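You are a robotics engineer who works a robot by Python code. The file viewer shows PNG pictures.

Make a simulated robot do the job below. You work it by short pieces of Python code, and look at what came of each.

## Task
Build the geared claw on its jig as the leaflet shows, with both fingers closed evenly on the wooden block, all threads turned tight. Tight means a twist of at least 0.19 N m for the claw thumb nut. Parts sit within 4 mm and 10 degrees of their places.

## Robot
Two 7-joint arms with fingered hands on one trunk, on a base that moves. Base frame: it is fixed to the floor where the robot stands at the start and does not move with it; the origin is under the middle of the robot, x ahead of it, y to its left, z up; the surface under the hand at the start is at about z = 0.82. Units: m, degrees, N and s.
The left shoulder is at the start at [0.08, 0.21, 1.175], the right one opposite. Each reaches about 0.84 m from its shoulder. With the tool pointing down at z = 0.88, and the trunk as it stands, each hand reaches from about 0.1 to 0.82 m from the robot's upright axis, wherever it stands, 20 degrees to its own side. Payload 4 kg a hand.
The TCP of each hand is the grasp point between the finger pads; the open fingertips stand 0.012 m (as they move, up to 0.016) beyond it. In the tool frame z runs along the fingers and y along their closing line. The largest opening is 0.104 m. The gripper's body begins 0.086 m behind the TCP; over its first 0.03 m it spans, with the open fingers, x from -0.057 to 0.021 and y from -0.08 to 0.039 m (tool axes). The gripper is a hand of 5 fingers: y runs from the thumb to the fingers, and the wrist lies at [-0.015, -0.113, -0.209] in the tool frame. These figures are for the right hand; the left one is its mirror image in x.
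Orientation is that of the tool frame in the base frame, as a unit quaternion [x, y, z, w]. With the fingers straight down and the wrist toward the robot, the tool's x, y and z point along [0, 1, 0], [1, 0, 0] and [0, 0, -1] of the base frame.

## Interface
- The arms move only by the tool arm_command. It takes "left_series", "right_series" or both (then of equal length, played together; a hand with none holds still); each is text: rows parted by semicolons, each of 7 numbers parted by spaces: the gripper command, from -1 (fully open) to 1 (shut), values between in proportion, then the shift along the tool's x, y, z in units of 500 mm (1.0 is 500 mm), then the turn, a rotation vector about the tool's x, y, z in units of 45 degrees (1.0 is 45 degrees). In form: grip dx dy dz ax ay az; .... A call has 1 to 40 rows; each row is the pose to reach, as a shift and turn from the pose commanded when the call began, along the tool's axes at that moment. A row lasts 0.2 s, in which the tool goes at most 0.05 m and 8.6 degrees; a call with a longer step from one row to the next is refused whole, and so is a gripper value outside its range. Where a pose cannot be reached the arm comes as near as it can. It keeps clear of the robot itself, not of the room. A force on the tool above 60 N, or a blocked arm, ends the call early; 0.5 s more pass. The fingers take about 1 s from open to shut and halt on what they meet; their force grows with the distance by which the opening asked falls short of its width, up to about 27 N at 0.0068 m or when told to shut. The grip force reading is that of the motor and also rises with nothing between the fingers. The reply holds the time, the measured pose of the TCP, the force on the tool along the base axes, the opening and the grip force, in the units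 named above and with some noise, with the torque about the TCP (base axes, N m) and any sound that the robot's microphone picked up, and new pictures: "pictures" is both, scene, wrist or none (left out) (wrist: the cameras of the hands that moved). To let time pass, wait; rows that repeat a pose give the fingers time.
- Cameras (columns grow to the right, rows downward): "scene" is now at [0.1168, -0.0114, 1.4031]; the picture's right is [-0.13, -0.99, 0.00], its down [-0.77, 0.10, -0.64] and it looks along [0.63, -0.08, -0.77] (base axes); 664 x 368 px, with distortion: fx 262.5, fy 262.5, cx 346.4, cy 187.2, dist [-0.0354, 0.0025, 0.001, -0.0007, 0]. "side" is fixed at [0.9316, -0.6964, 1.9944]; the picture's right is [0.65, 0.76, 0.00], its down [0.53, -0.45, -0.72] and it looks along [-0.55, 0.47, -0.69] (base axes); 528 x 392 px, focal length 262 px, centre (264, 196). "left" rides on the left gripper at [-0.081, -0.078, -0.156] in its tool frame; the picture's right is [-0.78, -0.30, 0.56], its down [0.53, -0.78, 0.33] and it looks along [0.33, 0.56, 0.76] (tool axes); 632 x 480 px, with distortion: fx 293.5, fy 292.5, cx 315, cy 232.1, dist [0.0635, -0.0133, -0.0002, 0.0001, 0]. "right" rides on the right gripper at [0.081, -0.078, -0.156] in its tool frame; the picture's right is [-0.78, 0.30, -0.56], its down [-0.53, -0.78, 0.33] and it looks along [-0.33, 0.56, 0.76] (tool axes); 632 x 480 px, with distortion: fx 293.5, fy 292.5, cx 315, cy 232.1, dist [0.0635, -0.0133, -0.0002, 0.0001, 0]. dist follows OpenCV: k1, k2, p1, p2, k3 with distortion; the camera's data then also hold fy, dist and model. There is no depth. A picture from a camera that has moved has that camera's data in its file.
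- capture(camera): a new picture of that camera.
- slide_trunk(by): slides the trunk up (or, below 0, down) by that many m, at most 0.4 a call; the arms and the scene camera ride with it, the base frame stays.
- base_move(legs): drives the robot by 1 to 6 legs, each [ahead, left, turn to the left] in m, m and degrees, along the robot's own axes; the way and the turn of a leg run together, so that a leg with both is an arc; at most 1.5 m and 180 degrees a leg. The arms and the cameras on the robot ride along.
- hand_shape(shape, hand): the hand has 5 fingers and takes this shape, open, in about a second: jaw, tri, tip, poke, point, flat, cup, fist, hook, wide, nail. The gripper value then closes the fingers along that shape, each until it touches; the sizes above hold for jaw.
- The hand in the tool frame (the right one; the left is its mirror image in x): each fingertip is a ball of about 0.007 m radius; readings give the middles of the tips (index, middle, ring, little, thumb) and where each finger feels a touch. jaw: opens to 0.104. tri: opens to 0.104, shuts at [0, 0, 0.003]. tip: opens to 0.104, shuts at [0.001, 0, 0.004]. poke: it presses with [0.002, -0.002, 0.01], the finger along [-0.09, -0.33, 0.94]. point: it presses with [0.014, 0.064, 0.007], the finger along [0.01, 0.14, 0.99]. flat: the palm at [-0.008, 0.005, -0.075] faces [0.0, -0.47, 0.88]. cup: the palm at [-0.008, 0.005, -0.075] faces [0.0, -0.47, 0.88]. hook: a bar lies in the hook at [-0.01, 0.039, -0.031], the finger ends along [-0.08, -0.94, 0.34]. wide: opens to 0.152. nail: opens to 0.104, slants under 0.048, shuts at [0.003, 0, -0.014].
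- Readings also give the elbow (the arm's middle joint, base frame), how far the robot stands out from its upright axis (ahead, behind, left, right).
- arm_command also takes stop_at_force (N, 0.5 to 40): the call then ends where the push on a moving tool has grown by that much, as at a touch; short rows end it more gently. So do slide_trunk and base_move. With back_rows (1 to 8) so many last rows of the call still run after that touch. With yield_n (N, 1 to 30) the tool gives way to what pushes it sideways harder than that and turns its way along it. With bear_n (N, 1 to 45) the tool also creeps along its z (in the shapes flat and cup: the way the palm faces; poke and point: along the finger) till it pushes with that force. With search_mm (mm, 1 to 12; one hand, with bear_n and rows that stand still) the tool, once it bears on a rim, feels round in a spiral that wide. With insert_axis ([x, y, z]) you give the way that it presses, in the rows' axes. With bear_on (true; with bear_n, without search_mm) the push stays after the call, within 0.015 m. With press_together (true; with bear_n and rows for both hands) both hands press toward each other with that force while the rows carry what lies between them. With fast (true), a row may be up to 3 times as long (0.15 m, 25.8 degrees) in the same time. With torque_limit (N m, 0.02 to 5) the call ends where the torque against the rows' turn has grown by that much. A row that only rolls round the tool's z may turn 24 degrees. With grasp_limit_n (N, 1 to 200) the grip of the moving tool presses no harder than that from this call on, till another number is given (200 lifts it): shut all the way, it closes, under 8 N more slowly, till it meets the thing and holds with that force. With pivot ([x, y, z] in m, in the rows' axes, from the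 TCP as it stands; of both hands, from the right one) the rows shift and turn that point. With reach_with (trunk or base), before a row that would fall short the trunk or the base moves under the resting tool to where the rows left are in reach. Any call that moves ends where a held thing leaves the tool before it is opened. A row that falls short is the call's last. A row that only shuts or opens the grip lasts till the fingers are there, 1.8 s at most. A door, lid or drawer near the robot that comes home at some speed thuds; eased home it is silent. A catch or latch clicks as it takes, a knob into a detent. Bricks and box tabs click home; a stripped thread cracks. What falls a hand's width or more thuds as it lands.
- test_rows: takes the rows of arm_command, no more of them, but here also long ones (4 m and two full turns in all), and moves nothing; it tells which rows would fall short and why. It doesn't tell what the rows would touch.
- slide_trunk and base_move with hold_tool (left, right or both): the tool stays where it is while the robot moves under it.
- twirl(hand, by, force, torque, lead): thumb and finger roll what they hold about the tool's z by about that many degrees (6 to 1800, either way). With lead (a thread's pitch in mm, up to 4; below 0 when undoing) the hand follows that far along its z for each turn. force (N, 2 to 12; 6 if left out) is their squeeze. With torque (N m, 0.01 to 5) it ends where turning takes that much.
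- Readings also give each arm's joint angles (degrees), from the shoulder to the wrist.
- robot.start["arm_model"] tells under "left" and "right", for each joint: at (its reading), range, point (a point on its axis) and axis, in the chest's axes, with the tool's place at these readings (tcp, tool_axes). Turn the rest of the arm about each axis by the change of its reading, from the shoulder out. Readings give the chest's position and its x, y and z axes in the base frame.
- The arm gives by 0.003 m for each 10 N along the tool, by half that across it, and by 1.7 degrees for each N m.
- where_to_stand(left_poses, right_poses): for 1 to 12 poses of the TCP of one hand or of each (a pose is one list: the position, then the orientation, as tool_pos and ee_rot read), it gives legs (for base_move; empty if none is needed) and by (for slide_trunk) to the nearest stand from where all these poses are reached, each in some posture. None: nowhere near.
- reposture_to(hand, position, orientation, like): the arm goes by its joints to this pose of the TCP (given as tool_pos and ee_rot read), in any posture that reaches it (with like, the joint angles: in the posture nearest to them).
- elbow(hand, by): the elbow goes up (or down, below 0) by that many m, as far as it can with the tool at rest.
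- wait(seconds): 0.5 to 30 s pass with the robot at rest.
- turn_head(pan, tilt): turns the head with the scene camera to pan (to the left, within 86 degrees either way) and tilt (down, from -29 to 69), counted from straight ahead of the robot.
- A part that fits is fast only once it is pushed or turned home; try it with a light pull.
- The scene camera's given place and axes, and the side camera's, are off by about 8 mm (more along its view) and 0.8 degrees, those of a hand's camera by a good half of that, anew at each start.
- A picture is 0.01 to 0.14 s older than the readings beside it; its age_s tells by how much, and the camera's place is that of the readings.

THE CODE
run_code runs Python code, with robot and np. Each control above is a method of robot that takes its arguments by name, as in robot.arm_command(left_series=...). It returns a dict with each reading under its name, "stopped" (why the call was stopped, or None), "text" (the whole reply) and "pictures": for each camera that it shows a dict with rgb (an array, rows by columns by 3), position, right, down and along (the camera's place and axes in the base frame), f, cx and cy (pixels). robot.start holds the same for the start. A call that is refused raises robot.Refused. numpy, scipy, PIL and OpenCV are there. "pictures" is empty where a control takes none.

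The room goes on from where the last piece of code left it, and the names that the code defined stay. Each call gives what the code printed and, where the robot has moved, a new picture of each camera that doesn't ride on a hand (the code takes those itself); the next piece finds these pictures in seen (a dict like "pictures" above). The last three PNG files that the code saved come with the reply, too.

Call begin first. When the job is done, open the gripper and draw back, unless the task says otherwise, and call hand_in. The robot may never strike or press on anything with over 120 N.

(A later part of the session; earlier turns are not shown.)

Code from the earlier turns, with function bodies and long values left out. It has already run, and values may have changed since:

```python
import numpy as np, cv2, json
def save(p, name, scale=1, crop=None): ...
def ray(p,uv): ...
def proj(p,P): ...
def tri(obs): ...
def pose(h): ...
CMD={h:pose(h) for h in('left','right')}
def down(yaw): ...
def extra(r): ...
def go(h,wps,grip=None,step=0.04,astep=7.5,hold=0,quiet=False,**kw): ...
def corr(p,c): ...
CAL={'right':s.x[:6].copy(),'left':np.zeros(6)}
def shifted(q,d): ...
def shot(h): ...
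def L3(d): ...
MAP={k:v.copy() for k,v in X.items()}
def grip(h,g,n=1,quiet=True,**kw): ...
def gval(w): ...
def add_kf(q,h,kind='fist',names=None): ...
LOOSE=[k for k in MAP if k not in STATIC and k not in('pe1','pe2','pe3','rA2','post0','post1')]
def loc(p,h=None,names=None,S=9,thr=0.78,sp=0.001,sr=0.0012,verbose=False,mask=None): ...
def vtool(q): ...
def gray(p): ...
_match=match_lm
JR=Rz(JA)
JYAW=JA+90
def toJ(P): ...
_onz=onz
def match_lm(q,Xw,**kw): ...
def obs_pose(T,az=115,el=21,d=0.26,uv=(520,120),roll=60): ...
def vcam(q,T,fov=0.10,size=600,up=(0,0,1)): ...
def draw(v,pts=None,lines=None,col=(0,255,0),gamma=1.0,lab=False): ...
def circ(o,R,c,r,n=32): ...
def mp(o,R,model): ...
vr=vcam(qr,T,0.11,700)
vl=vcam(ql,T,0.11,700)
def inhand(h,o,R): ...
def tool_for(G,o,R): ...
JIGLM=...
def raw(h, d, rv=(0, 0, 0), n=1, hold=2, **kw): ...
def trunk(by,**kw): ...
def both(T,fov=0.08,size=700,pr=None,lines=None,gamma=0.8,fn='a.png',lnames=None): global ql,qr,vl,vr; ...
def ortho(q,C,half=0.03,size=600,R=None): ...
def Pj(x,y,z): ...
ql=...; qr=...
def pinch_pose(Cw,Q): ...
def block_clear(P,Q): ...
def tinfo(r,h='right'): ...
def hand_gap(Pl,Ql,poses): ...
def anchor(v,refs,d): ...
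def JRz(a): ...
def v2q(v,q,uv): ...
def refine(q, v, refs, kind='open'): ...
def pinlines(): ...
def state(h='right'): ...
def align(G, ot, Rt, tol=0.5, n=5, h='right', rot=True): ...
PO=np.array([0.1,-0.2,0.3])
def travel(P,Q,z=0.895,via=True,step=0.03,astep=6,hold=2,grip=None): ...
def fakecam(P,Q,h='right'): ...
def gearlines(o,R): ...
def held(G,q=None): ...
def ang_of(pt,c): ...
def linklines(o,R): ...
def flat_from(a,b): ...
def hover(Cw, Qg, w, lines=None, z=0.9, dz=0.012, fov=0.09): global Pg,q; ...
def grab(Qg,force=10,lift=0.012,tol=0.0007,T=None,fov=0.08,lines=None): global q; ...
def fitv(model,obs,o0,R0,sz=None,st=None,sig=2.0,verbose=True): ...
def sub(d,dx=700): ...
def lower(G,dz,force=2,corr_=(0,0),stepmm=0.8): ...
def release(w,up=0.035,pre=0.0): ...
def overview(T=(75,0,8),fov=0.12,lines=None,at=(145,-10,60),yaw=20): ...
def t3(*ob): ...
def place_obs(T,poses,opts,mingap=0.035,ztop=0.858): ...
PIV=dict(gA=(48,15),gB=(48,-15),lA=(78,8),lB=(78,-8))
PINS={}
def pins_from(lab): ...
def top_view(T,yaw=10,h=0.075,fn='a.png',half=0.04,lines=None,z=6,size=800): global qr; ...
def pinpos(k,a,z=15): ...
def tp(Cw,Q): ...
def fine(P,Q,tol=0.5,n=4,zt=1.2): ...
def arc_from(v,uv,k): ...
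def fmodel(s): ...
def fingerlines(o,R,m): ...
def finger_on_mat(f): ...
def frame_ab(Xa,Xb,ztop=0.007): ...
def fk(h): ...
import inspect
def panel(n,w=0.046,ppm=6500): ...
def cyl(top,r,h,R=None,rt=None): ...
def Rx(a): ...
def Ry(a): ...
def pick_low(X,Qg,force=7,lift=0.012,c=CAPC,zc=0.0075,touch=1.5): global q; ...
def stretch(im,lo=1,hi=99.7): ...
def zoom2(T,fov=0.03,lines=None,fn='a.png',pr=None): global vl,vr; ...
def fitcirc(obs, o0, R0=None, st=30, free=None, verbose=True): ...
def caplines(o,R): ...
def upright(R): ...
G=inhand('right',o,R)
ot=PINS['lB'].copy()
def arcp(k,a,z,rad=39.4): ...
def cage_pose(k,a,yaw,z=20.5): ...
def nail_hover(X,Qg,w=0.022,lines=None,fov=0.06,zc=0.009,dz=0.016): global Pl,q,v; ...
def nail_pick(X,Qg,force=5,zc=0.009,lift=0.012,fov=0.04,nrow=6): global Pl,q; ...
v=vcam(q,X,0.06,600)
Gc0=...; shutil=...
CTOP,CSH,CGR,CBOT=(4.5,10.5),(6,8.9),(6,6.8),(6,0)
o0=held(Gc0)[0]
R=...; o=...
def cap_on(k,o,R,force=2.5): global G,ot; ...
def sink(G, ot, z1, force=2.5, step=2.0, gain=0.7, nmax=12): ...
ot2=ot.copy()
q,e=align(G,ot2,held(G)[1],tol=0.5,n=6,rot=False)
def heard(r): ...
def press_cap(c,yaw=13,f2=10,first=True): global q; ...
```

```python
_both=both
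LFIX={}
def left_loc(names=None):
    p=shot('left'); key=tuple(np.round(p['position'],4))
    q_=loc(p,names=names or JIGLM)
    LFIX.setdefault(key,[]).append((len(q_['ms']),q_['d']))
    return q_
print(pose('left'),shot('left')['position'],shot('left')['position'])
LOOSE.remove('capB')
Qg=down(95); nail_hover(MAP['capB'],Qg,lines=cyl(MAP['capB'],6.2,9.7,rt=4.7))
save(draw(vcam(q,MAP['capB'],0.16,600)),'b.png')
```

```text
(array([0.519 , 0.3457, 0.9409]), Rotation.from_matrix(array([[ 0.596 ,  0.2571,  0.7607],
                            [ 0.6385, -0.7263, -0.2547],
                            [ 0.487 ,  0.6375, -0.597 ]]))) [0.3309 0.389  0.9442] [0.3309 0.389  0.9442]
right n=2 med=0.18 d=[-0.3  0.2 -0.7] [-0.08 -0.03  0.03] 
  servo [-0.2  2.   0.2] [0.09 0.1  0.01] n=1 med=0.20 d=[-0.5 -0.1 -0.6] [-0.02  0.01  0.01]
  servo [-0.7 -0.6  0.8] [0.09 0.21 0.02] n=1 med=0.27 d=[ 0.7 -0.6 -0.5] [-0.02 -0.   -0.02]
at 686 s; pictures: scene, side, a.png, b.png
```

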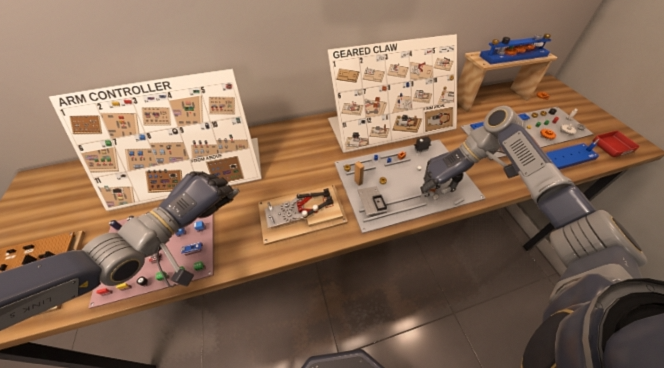

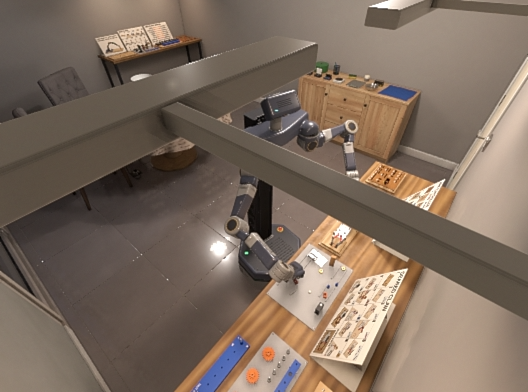

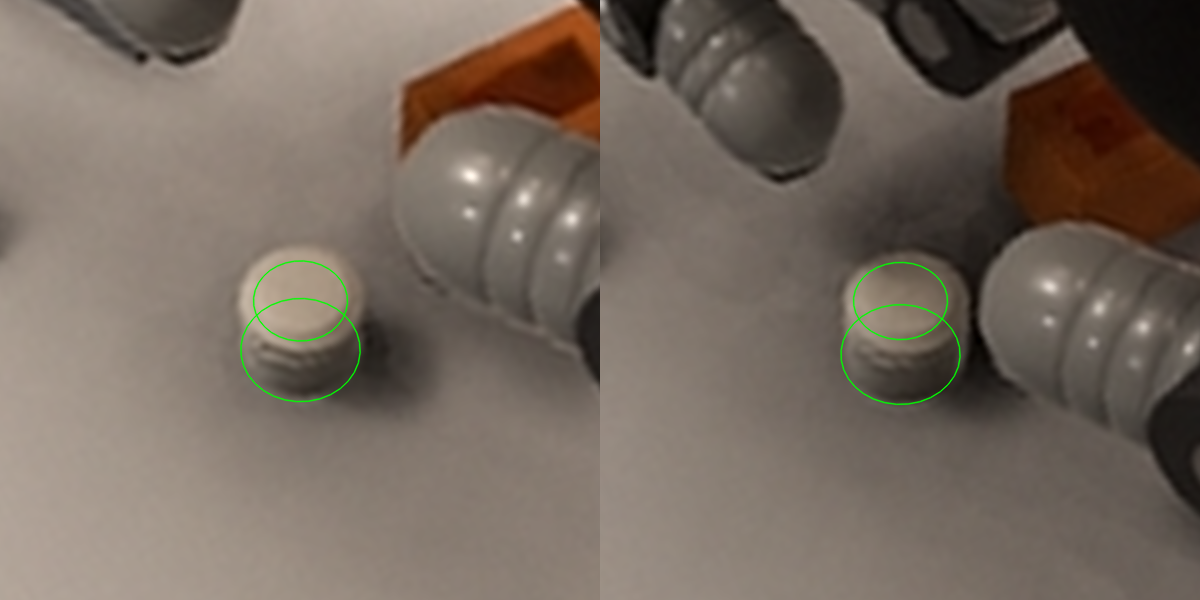

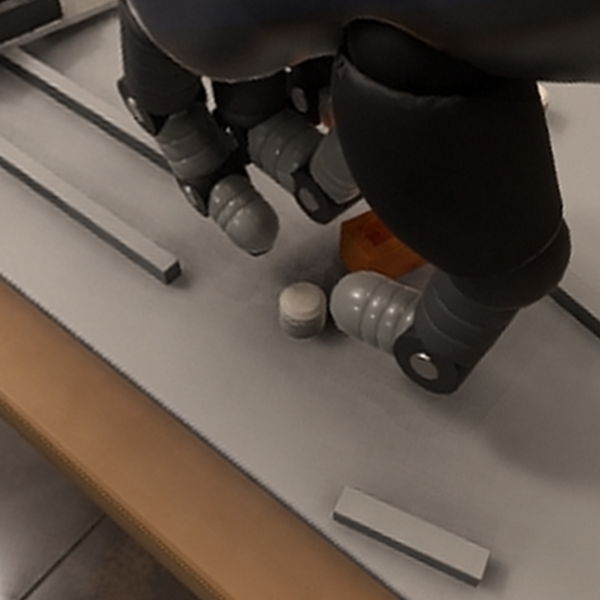

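```python
X=_onz(v,(305,298),0.8357)
ok=nail_pick(X,Qg)
def to_pin(k,yaw=13):
    shutil.copy('a.png','b.png')
    Q=down(JYAW+yaw); P=np.r_[PINS[k][:2],Pj(0,0,28)[2]]-Q.apply(Gc0[0])
    print('gap',hand_gap(*pose('left'),[(P,Q)]))
    r=travel(P,Q,z=0.885); print(tinfo(r))
    both(Pj(85,-30,26),0.05); CMD['right']=vtool(qr); zoom2(np.r_[PINS[k][:2],Pj(0,0,27)[2]],0.032)
if ok: to_pin('lA')
```

```text
[0.4, 0.7, 3.7] open 22.2 gf 0.1 tips [[3.4, 17.9, -13.4], [-9.2, -4.2, -46.3], [1.7, -18.5, -15.1]] touch ['right_touch: [[0.006, 0.0136, -0.0067], -, -, -, -]']
off(tool) [-1.1  1.5  2.1]
open 9.5 gf 3.3 tips [[4.1, 9.7, -14.1], [-8.3, -3.6, -50.1], [2.7, -12.6, -15.3]] touch ['right_touch: [[0.004, 0.0063, -0.0132], -, -, -, [0.0039, -0.0071, -0.0163]]']
open 7.7 gf 3.1 tips [[3.8, 9.9, -12.5], [-8.0, -4.3, -54.4], [2.7, -12.6, -15.3]] touch ['right_touch: [[0.0043, 0.0053, -0.0138], -, -, -, [0.004, -0.0073, -0.015]]'] None
gap 0.07135672086313036
open 7.0 gf 2.8 tips [[3.8, 9.9, -12.5], [-8.0, -4.3, -54.4], [3.5, -13.2, -15.2]] touch ['right_touch: [[0.0035, 0.0046, -0.0136], -, -, -, [0.0048, -0.0076, -0.0144]]']
right n=5 med=0.38 d=[ 0.6  1.4 -0.8] [ 0.01 -0.03 -0.06] 
left n=5 med=0.33 d=[0.8 0.2 0.1] [ 0.    0.02 -0.06] 
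tool J [111.8  33.   18.3]
at 697 s; pictures: scene, side, b.png, a.png
```

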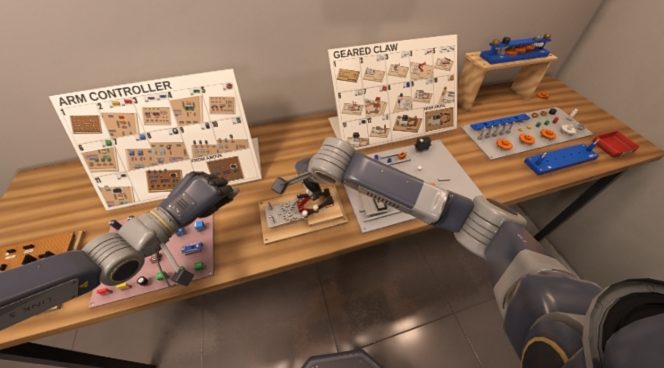

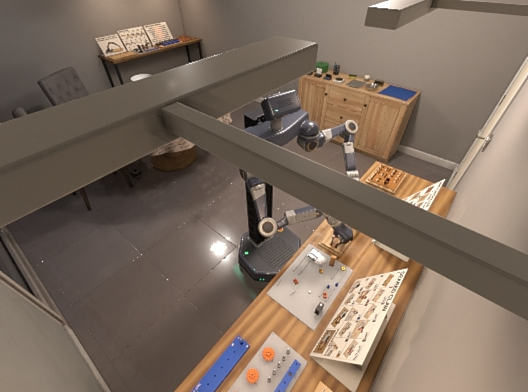

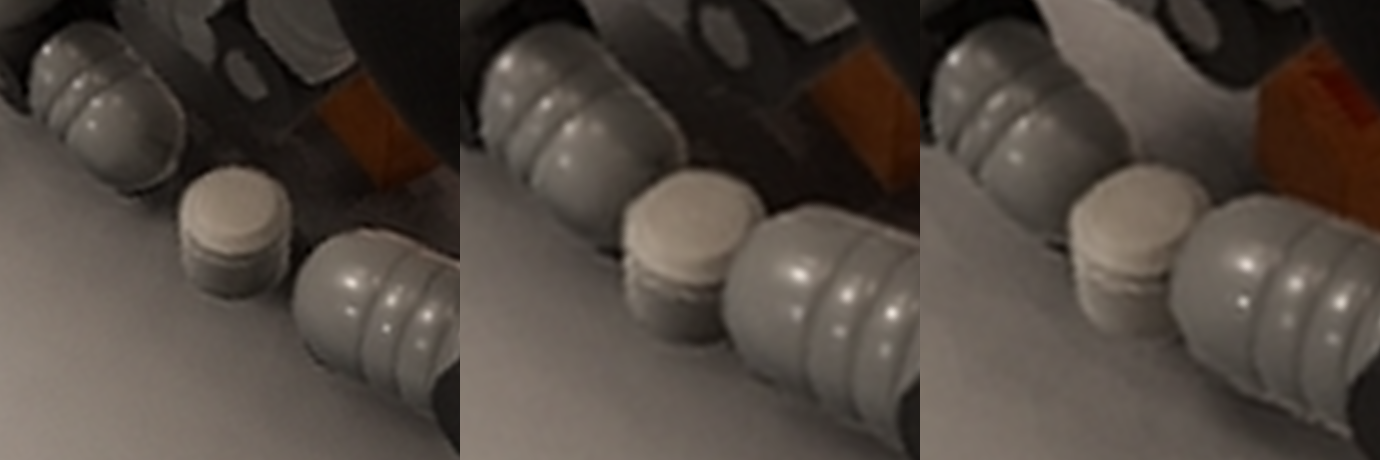

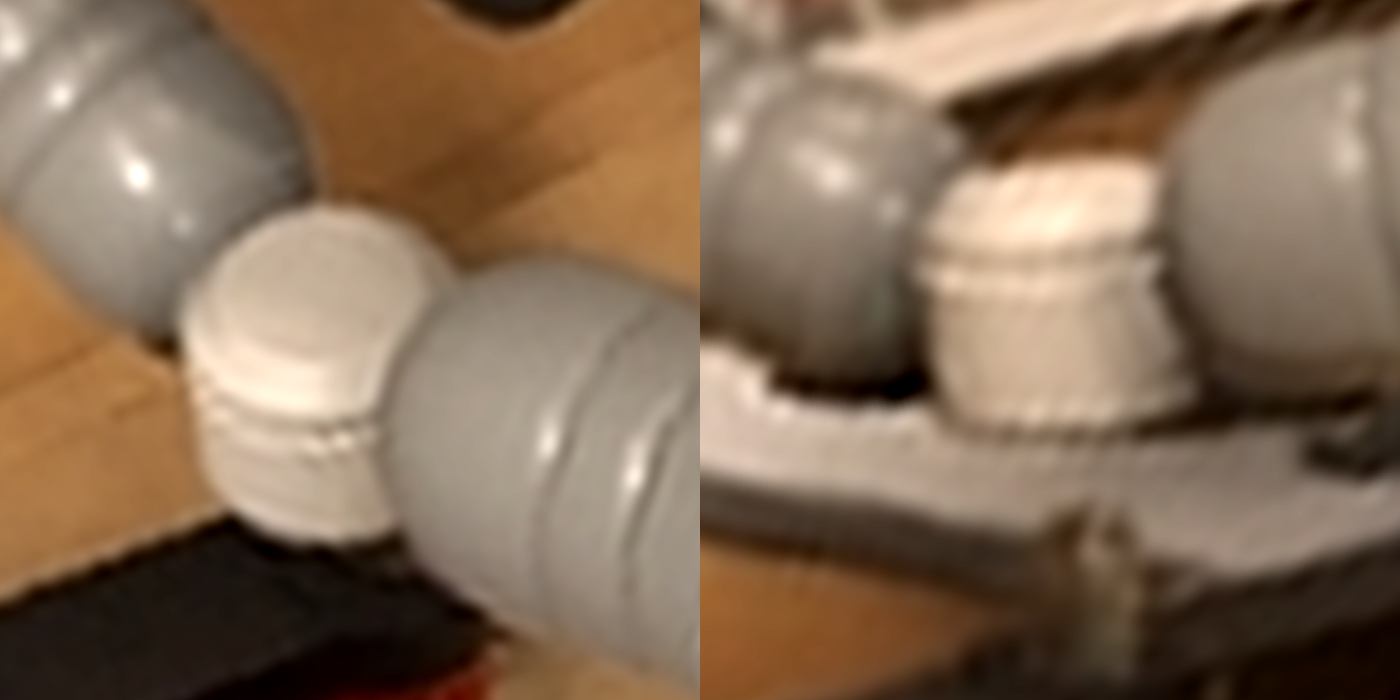

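```python
r=raw('right',JR.apply([0.005,0.004,0.006]),n=3,hold=2)
both(Pj(85,-30,26),0.05); CMD['right']=vtool(qr); zoom2(Pj(113,32,27),0.042)
```

```text
right n=5 med=0.19 d=[ 0.7  0.6 -1. ] [0.01 0.02 0.04] 
left n=4 med=0.33 d=[-1.4  0.7  1.1] [ 0.05  0.02 -0.03] 
tool J [117.2  37.3  26.3]
at 698 s; pictures: scene, side, a.png
```

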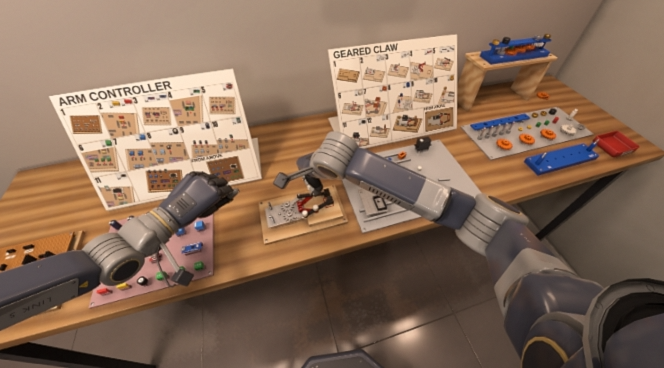

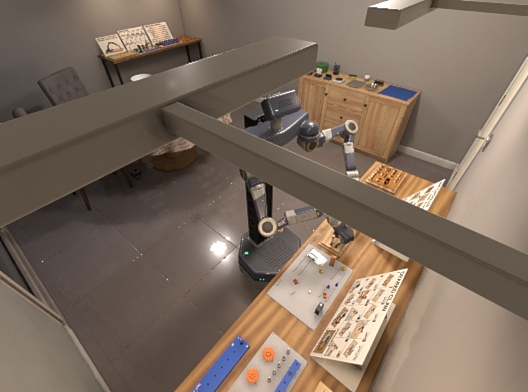

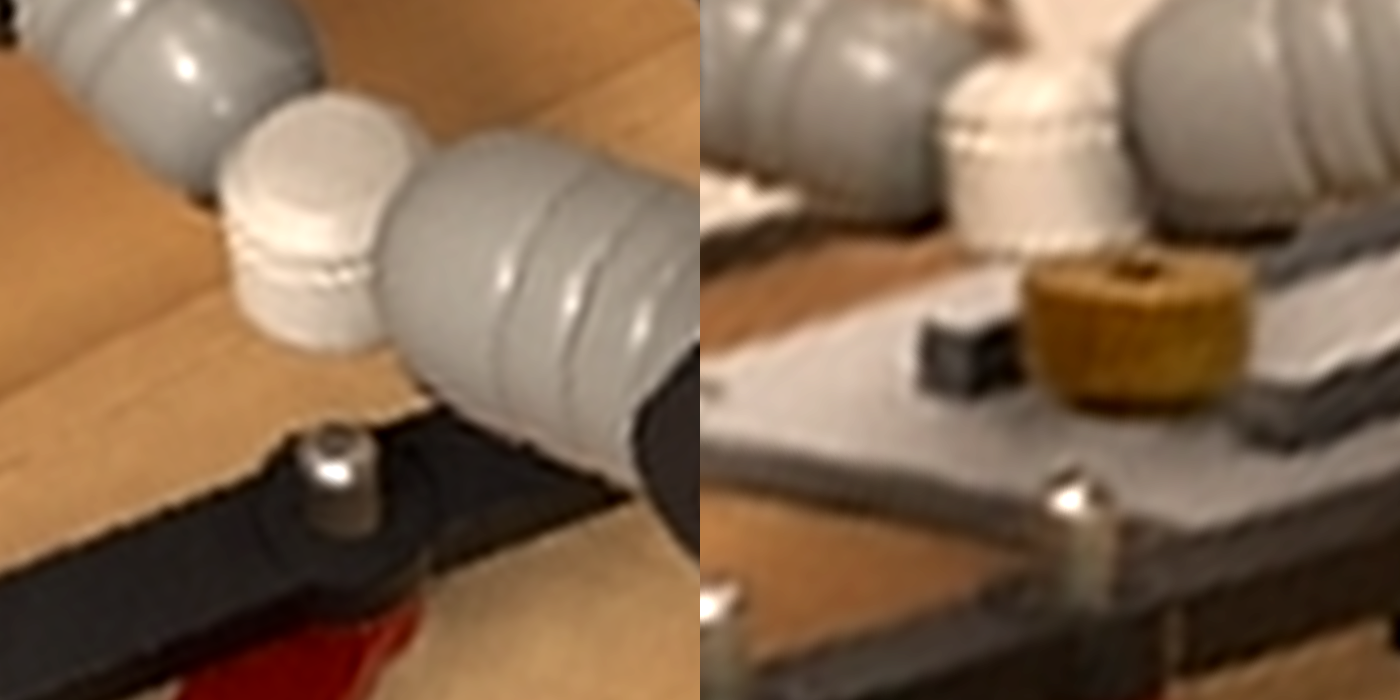

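```python
p=shot('left'); print(p['position'],p['along'])
q0=corr(p,CAL['left']); gray(p)
qg=shifted(q0,np.r_[0.001,-0.0001,-0.0001,np.radians([-0.01,0,-0.03])])
for n in JIGLM+['mFR','mNR','mcFL','mcFR','mcNR']+LOOSE:
    m=match_lm(qg,MAP[n],S=9)
    if m is not None: print(n,np.round(m[0],1),round(m[1],2),np.round(m[0]-proj(qg,MAP[n]),1))
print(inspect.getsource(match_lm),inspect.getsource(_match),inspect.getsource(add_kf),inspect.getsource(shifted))
save(p,'b.png',2)
```

```text
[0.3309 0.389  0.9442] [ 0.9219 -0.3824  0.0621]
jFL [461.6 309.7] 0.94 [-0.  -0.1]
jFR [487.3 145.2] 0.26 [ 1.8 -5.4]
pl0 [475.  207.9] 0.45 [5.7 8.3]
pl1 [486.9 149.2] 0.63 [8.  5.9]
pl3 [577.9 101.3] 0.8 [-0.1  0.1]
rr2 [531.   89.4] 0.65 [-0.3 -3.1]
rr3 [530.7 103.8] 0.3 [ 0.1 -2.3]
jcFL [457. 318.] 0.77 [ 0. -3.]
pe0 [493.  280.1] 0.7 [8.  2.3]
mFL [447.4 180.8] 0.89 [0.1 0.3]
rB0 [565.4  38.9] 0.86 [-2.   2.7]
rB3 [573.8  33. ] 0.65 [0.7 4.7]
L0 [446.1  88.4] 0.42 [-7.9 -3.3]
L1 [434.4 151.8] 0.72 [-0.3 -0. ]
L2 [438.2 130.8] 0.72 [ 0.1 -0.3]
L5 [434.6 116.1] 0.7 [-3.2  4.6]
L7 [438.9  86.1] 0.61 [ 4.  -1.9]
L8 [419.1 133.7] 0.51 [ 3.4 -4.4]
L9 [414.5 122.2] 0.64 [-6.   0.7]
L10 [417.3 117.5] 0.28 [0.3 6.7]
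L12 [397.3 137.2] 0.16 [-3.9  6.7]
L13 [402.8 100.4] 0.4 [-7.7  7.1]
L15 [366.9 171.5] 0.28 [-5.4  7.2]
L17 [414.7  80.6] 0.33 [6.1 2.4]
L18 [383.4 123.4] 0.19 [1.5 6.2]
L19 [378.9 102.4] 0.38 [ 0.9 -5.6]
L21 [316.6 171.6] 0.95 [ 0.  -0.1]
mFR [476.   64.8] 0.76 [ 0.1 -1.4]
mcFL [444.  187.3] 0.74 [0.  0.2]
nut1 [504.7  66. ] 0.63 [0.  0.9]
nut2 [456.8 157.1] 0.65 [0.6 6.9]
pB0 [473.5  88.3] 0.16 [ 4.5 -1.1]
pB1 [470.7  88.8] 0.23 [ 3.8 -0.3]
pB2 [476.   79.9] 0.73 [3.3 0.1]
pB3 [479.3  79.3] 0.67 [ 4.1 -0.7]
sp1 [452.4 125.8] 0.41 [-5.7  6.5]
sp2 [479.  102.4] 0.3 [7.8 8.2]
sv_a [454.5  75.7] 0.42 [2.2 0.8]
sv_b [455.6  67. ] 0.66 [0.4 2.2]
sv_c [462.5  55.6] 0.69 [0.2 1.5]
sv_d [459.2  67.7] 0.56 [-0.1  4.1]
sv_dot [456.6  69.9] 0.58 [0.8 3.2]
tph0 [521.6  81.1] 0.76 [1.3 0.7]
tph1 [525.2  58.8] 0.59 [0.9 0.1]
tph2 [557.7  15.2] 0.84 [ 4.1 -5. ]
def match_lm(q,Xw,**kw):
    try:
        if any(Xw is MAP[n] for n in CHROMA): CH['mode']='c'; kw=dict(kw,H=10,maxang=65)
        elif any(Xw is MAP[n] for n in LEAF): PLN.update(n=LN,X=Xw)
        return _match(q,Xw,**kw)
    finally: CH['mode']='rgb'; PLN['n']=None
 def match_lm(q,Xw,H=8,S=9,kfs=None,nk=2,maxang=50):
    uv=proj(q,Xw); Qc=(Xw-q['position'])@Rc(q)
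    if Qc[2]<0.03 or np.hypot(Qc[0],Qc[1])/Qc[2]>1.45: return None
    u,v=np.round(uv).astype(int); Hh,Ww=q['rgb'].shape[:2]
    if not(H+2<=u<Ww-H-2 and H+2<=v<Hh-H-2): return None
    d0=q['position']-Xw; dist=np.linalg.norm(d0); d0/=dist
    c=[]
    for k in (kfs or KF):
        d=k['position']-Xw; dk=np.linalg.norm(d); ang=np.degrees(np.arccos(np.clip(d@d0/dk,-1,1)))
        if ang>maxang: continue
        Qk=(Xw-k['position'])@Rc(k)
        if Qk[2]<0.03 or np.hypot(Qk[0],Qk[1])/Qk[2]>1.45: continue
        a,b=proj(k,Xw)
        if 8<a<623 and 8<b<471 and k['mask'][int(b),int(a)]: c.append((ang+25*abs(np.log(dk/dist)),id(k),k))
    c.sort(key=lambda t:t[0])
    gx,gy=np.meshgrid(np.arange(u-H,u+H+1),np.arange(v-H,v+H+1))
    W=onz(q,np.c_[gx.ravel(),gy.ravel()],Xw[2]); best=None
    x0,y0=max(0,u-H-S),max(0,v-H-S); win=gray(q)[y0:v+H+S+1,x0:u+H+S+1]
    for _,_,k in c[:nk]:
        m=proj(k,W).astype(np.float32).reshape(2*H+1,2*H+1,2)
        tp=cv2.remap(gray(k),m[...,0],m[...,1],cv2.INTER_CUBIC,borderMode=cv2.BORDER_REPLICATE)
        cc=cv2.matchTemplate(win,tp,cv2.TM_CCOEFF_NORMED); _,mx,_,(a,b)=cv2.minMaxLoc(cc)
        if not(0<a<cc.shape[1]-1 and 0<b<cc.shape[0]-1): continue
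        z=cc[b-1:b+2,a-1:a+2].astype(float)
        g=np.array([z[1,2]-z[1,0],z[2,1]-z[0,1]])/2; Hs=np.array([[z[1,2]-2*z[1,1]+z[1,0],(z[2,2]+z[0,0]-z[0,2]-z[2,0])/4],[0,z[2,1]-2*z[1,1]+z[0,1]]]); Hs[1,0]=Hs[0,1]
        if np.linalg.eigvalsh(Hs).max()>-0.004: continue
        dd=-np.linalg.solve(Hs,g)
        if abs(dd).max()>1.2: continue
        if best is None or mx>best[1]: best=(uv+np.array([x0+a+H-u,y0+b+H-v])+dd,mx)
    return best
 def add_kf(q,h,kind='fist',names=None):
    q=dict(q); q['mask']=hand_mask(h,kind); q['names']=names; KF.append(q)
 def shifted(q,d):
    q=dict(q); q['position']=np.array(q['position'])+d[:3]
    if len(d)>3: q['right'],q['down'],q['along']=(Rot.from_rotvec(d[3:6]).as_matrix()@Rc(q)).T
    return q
at 698 s; pictures: b.png
```

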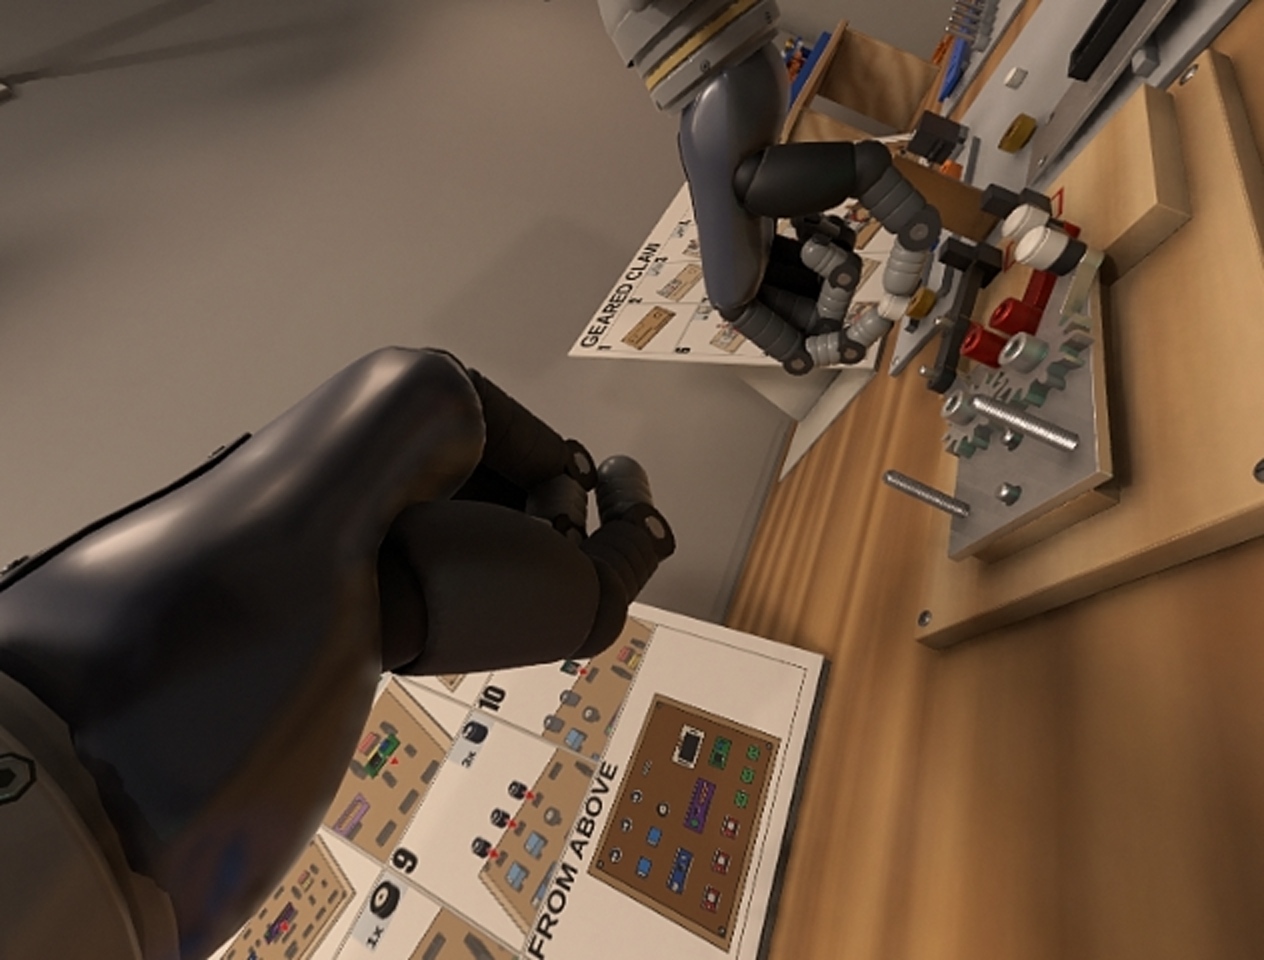

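```python
QL0={k:qg[k] for k in('position','right','down','along')}
def left_q():
    p=shot('left'); gray(p); q_=corr(p,CAL['left']); q_.update(QL0); q_['hand']='left'
    e=[]
    for n in JIGLM:
        m=match_lm(q_,MAP[n],S=5)
        if m is not None and m[1]>0.85 and n not in('rB0','rB3'): e.append(m[0]-proj(q_,MAP[n]))
    e=np.array(e); print('left fixed: n=%d med err'%len(e),np.round(np.median(e,0),2) if len(e) else None)
    return q_
def left_fix(names=None):
    global QL0
    q_=loc(shot('left'),names=names or [n for n in JIGLM if n not in('rB0','rB3','jcFL')],verbose=2); QL0={k:q_[k] for k in('position','right','down','along')}
def both(T,fov=0.08,size=700,pr=None,lines=None,gamma=0.8,fn='a.png',lnames=None):
    global qr,ql,vr,vl
    qr=loc(shot('right'),names=JIGLM,verbose=1); ql=left_q()
    vr=vcam(qr,T,fov,size); vl=vcam(ql,T,fov,size)
    save(np.hstack([draw(vr,pr,lines,gamma=gamma),draw(vl,pr,lines,gamma=gamma)]),fn)
    print('tool J',np.round(toJ(vtool(qr)[0]),1))
# re-use the labelled picture with the fixed pose
vl_old=vl; ql_old=ql; ql=dict(ql); ql.update(QL0)
def mapuv(uv): 
    W=np.array(vl_old['position'])+ray(vl_old,uv)[0]; return proj(ql_old,W)
ml=lambda pts:[mapuv(u) for u in pts]
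X_,e=tri([(vr,(336,447)),(ql,mapuv((376,482)))]); PINS['lA']=X_; print(ang_of(X_,PIV['lA']),e)
vl=vcam(ql,Pj(113,32,27),0.042,700)
def m2(uv): return proj(vl,np.array(ql['position'])+ray(ql,mapuv(uv))[0])
ml=lambda pts:[m2(u) for u in pts]
o0=held(Gc0)[0]
o,R=fitcirc([(vr,CTOP,[(255,165),(280,112),(335,92),(390,115),(408,155),(365,198),(315,203)]),(vr,CGR,[(240,240),(280,268),(345,275)]),(vr,CBOT,[(235,285),(265,332),(320,351),(380,340)]),(vr,CSH,[(220,185),(428,145)]),
 (vl,CTOP,ml([(285,65),(340,54),(400,60)])),(vl,CGR,ml([(250,135),(335,136),(415,126)])),(vl,CBOT,ml([(252,228),(290,250),(350,253),(410,245),(448,222)]))],o0)
zoom2(Pj(113,32,27),0.042,caplines(o,R)+[circ(PINS['lA'],JR,(0,0,-1),2.25)])
```

```text
(array([111.3,  30.6,  19.2]), 34.2, 40.2) [array([3.4, 2. ]), array([-0.2,  0.2])]
P [112.8  33.4  33.6] axis lean X,Y [1.2 5.3] sd [0.2 0.2 0.1] [1.  1.2] res [-6, -7, 0, -2, 0, -4, -7, 1, 2, 2, -2, 0, 0, -2, 3, -2, -4, -4, 0, 2, 1, 0, 7, -1, 3, 2, 4]
at 698 s; pictures: a.png
```

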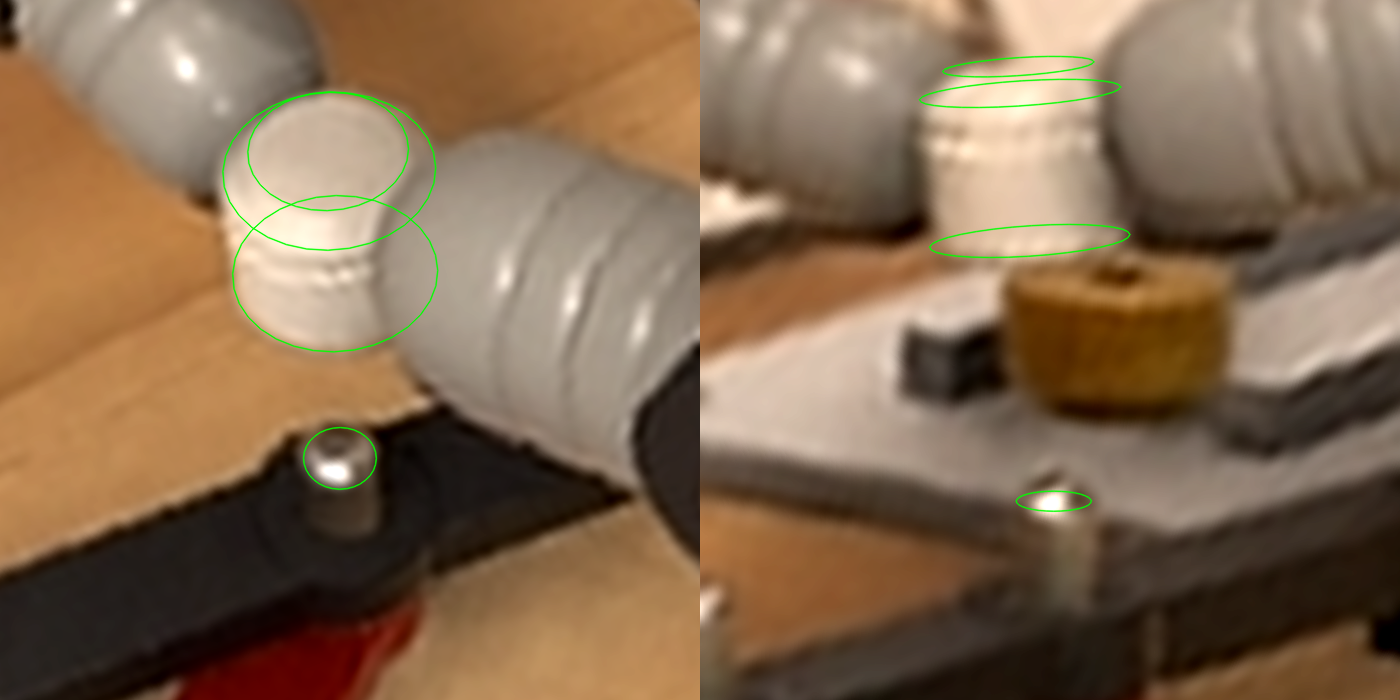

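```python
def cap_on(k,o,R,force=2.5):
    global G,ot
    G=inhand('right',o,R); ot=PINS[k].copy(); ot[2]=Pj(0,0,21)[2]
    Rt=upright(R); 
    if np.degrees((Rt*R.inv()).magnitude())<2.5: Rt=R
    q,e=align(G,ot+[0,0,0.002],Rt,tol=1.0,n=2)
    q,e=align(G,ot,Rt,tol=0.6,n=5,rot=False)
    ok=False
    if np.hypot(*e[:2])<1.0: ok=sink(G,ot,12.0,force=force)
    else: print('NOT LOWERED')
    both(ot,0.03); CMD['right']=vtool(qr); zoom2(np.r_[ot[:2],Pj(0,0,15)[2]],0.045,caplines(np.r_[ot[:2],Pj(0,0,12.3)[2]],JR))
    return ok
cap_on('lA',o,R)
```

```text
align [ 1.6  2.8 10.6] [-5.3  1.2  0. ] 5
  align [0.7 1.3 0.8] [-0.1  0.1 -0.3] 5
  align [0.6 1.3 0.5] [-0.2  0.1 -0.3] 5
  align [0.6 1.3 2.5] [-0.2  0.1 -0.3] 5
  align [-0.8 -0.3 -1.5] [-0.1  0.1 -0.3] 5
  align [0.3 0.  0.1] [-0.   0.2 -0.2] 5
  sink [ 0.3 -0. ] 21.1 [-0.  -0.1  0.3] []
  sink [-0.3 -1.4] 19.8 [-0.4  0.3 -0.7] []
  sink [0.6 0.1] 16.7 [ 0.4 -0.8  0.1] []
  sink [-0.6  0.3] 16.0 [-0.2  1.4 -0.1] []
  sink [ 0.3 -0.1] 13.6 [-0.6  0.8 -0.5] []
  sink [ 0.3 -0.4] 12.5 [0.5 0.  0.9] []
  sink [-0.3 -0.1] 10.9 done
right n=5 med=0.21 d=[ 1.3  0.5 -1. ] [0.07 0.07 0.06] 
left fixed: n=2 med err [-0.01 -0.  ]
tool J [115.5  35.    4.2]
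at 708 s; pictures: scene, side, a.png
```

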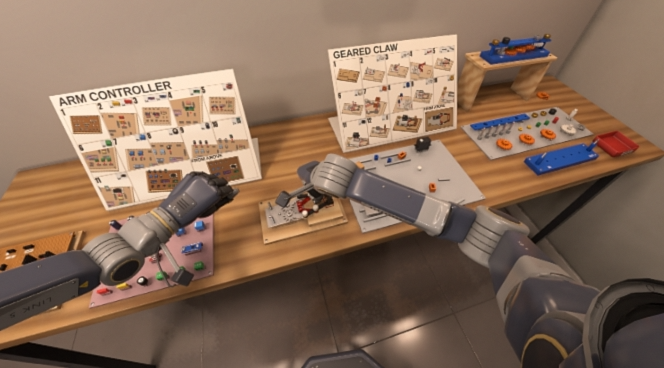

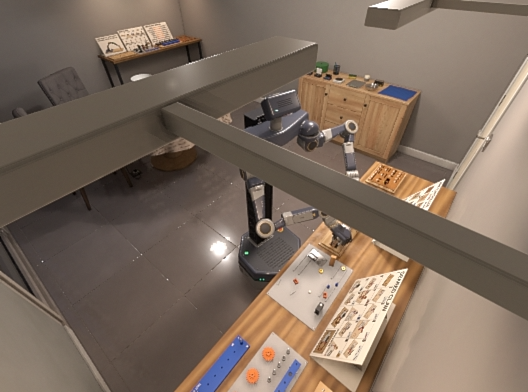

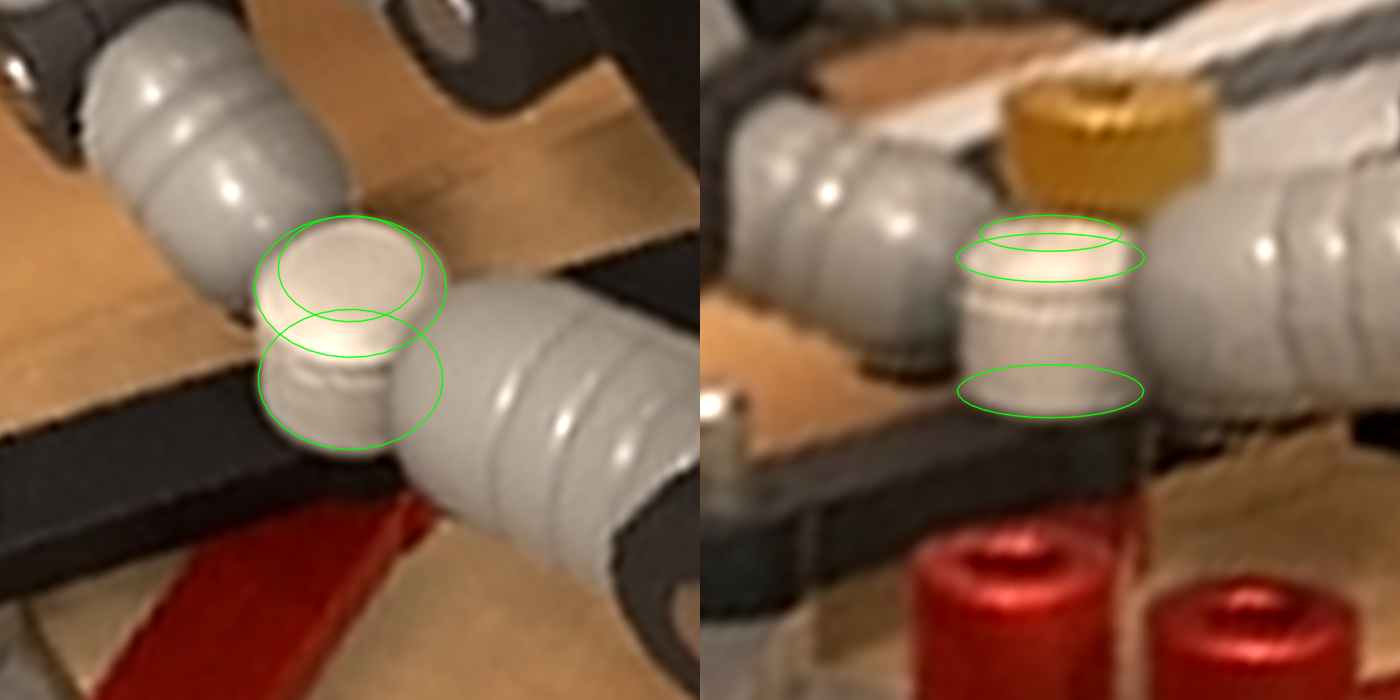

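```python
press_cap(ot,yaw=20)
```

```text
fine [-0.1  0.3 -0.1] 2
stop [0.8, -0.6, 0.5] [] open 0.0 gf 11.9 tips [[6.0, 3.2, -14.4], [-7.9, -1.6, -58.4], [2.4, -7.6, -15.4]] touch []
[110.7  31.1  21.1]
stop [0.0, -0.8, 3.0] ['heard: snap'] open 0.0 gf 12.2 tips [[5.6, 3.6, -15.1], [-7.9, -1.6, -58.4], [2.4, -7.6, -15.4]] touch []
[110.4  31.5  20.8]
right n=5 med=0.37 d=[-0.5  0.3 -1.1] [ 0.05  0.04 -0.02] 
left fixed: n=2 med err [0.16 0.12]
tool J [113.4  32.9  14.3]
right n=3 med=0.29 d=[-0.1  0.8  0.9] [ 0.03 -0.02 -0.06] 
left fixed: n=3 med err [ 0.07 -0.03]
tool J [113.1  31.9  46.2]
at 723 s; pictures: scene, side, b.png, a.png
```

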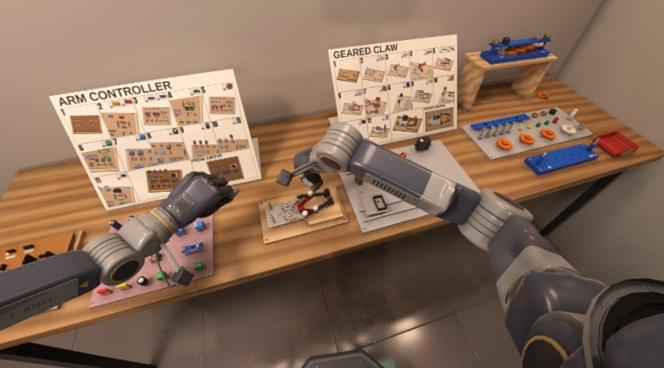

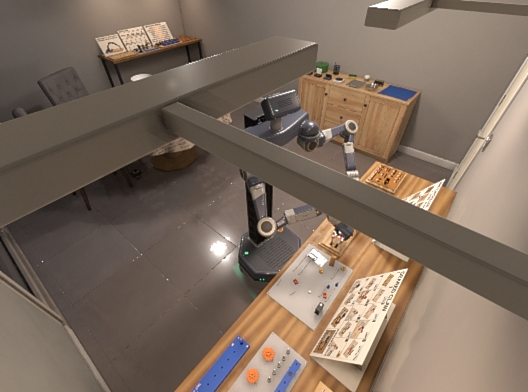

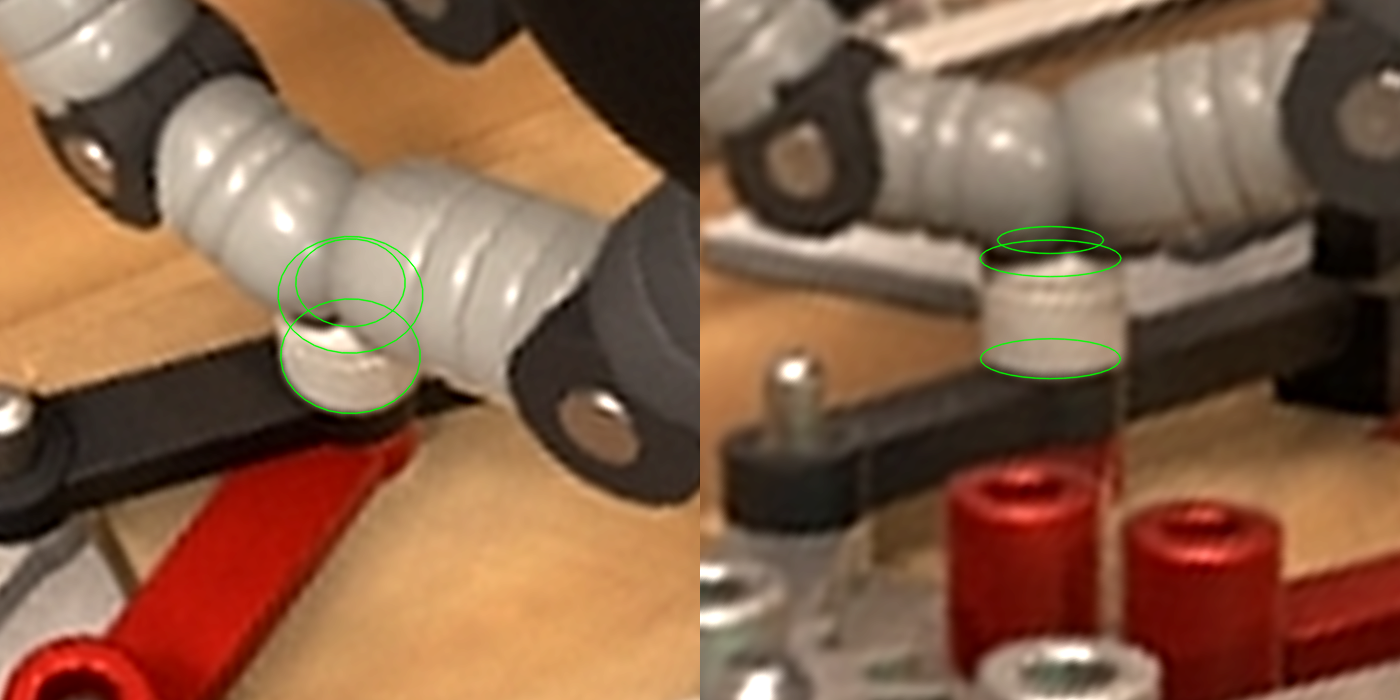

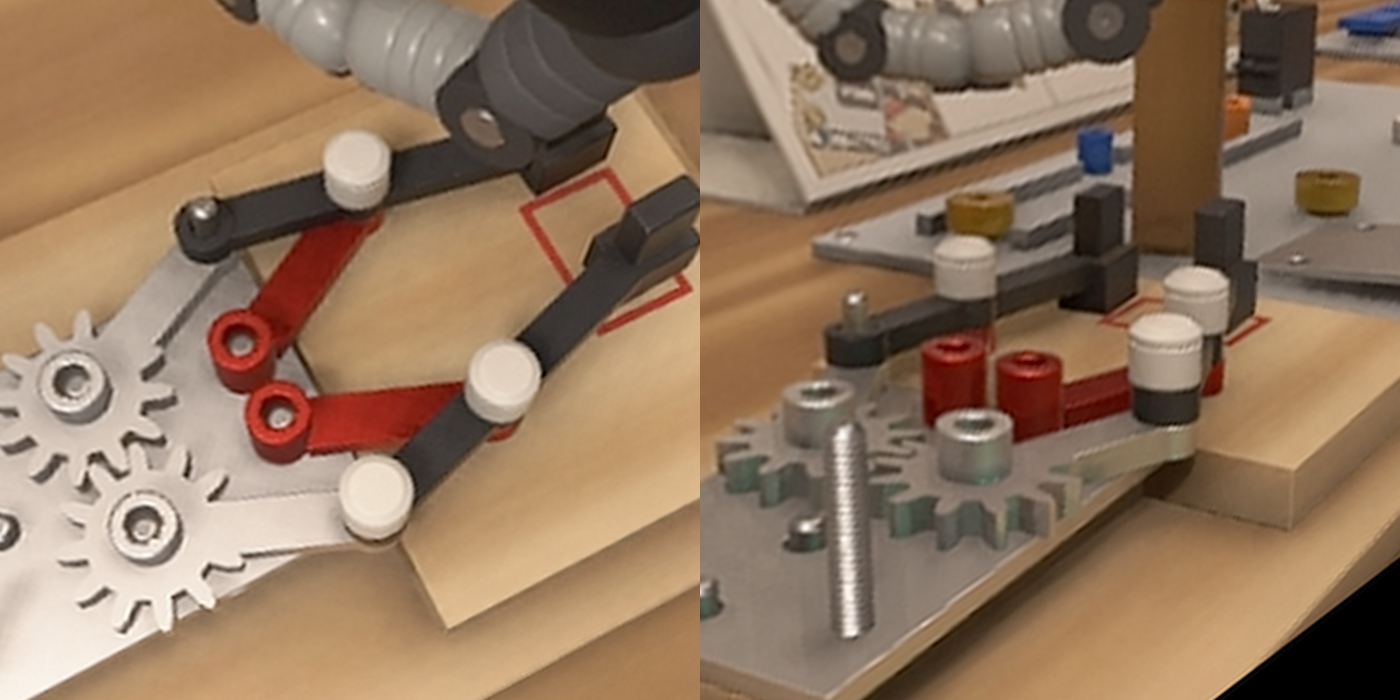

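```python
r=grip('right',gval(0.020),2)
P,Q=cage_pose('lA',34,32,z=21)
go('right',[(P+[0,0,0.013],Q)],hold=1,quiet=True,step=0.01,astep=5)
q=fine(P+[0,0,0.013],Q,tol=1.0,n=2)
r=raw('right',np.array([0,0,-0.013]),n=10,hold=0,stop_at_force=3); print(r['stopped'])
q=fine(P,Q,tol=0.9,n=2,zt=0.8)
r=grip('right',gval(0.0135),2); print(tinfo(r))
wps=[cage_pose('lA',a,32,z=21) for a in np.linspace(33,19,15)]
r=go('right',wps,stop_at_force=4,quiet=True); print(r['stopped'],r['right_force'],tinfo(r))
both(Pj(100,0,10),0.12); CMD['right']=vtool(qr)
```

```text
fine [-0.4 -0.3 -0.5] 1
None
  fine [ 0.4  0.3 -0.2] 1
open 10.2 gf 2.0 tips [[2.6, 11.1, -13.6], [-9.0, -3.0, -55.5], [1.9, -12.6, -16.0]] touch ['right_touch: [[0.0044, 0.0064, -0.0129], -, -, -, [0.0022, -0.0062, -0.0132]]']
None [0.0, 0.3, 0.6] open 9.8 gf 1.1 tips [[2.8, 12.3, -13.2], [-8.8, -4.2, -47.8], [3.5, -13.1, -15.6]] touch ['right_touch: [[0.0024, 0.0061, -0.013], -, -, -, [0.0026, -0.0059, -0.0124]]']
right n=6 med=0.57 d=[-0.6  1.9 -0. ] [ 0.05 -0.01 -0.05] 
left fixed: n=3 med err [-0.02 -0.08]
tool J [116.9  23.3   7.1]
at 734 s; pictures: scene, side, a.png
```

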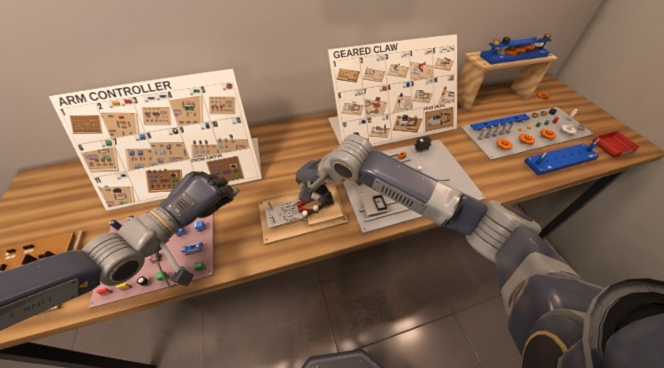

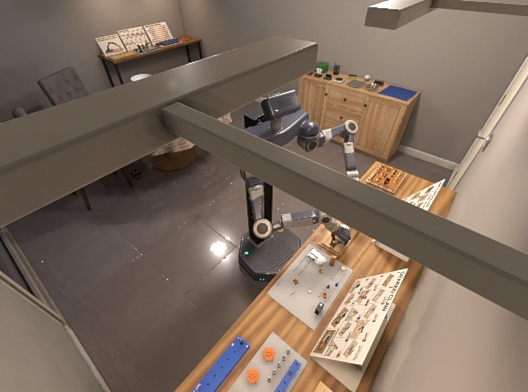

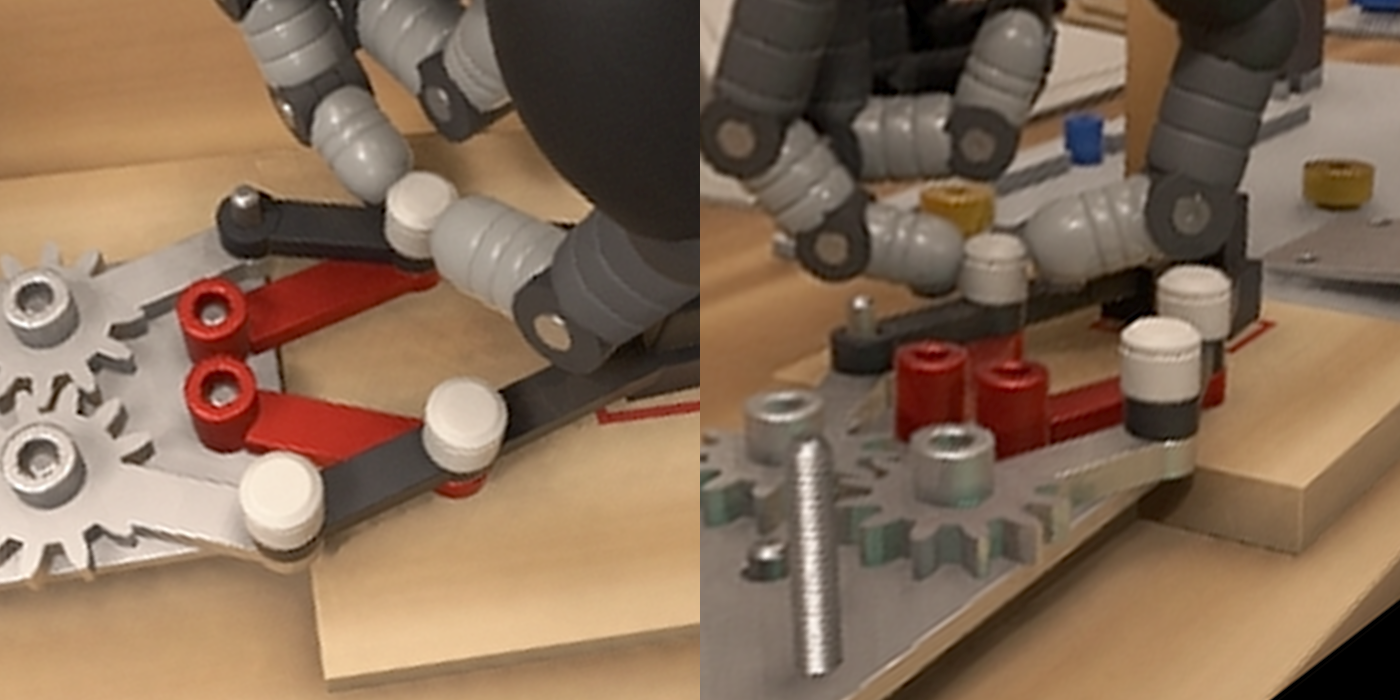

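```python
pins_from({'gA':((245,196),(861,302))})
for k,(a,b) in {'lA':((421,200),(995,243)),'lB':((466,411),(1195,277)),'gB':((281,488),(1160,332))}.items():
    X_,e=tri([(vr,a),(vl,np.array(b)-[700,0])]); PINS[k]=X_; print(k,ang_of(X_,PIV[k]))
```

```text
gA (array([85.5, 29.1, 18. ]), 20.6, 40.1) 0.6
A spacing 25.82
B spacing 32.14
lA (array([115.3,  20.5,  22.6]), 18.5, 39.3)
lB (array([115. , -19.9,  22.2]), -17.9, 38.9)
gB (array([ 85.6, -28.2,  21.8]), -19.4, 39.8)
at 734 s; pictures: none, as the robot has not moved
```

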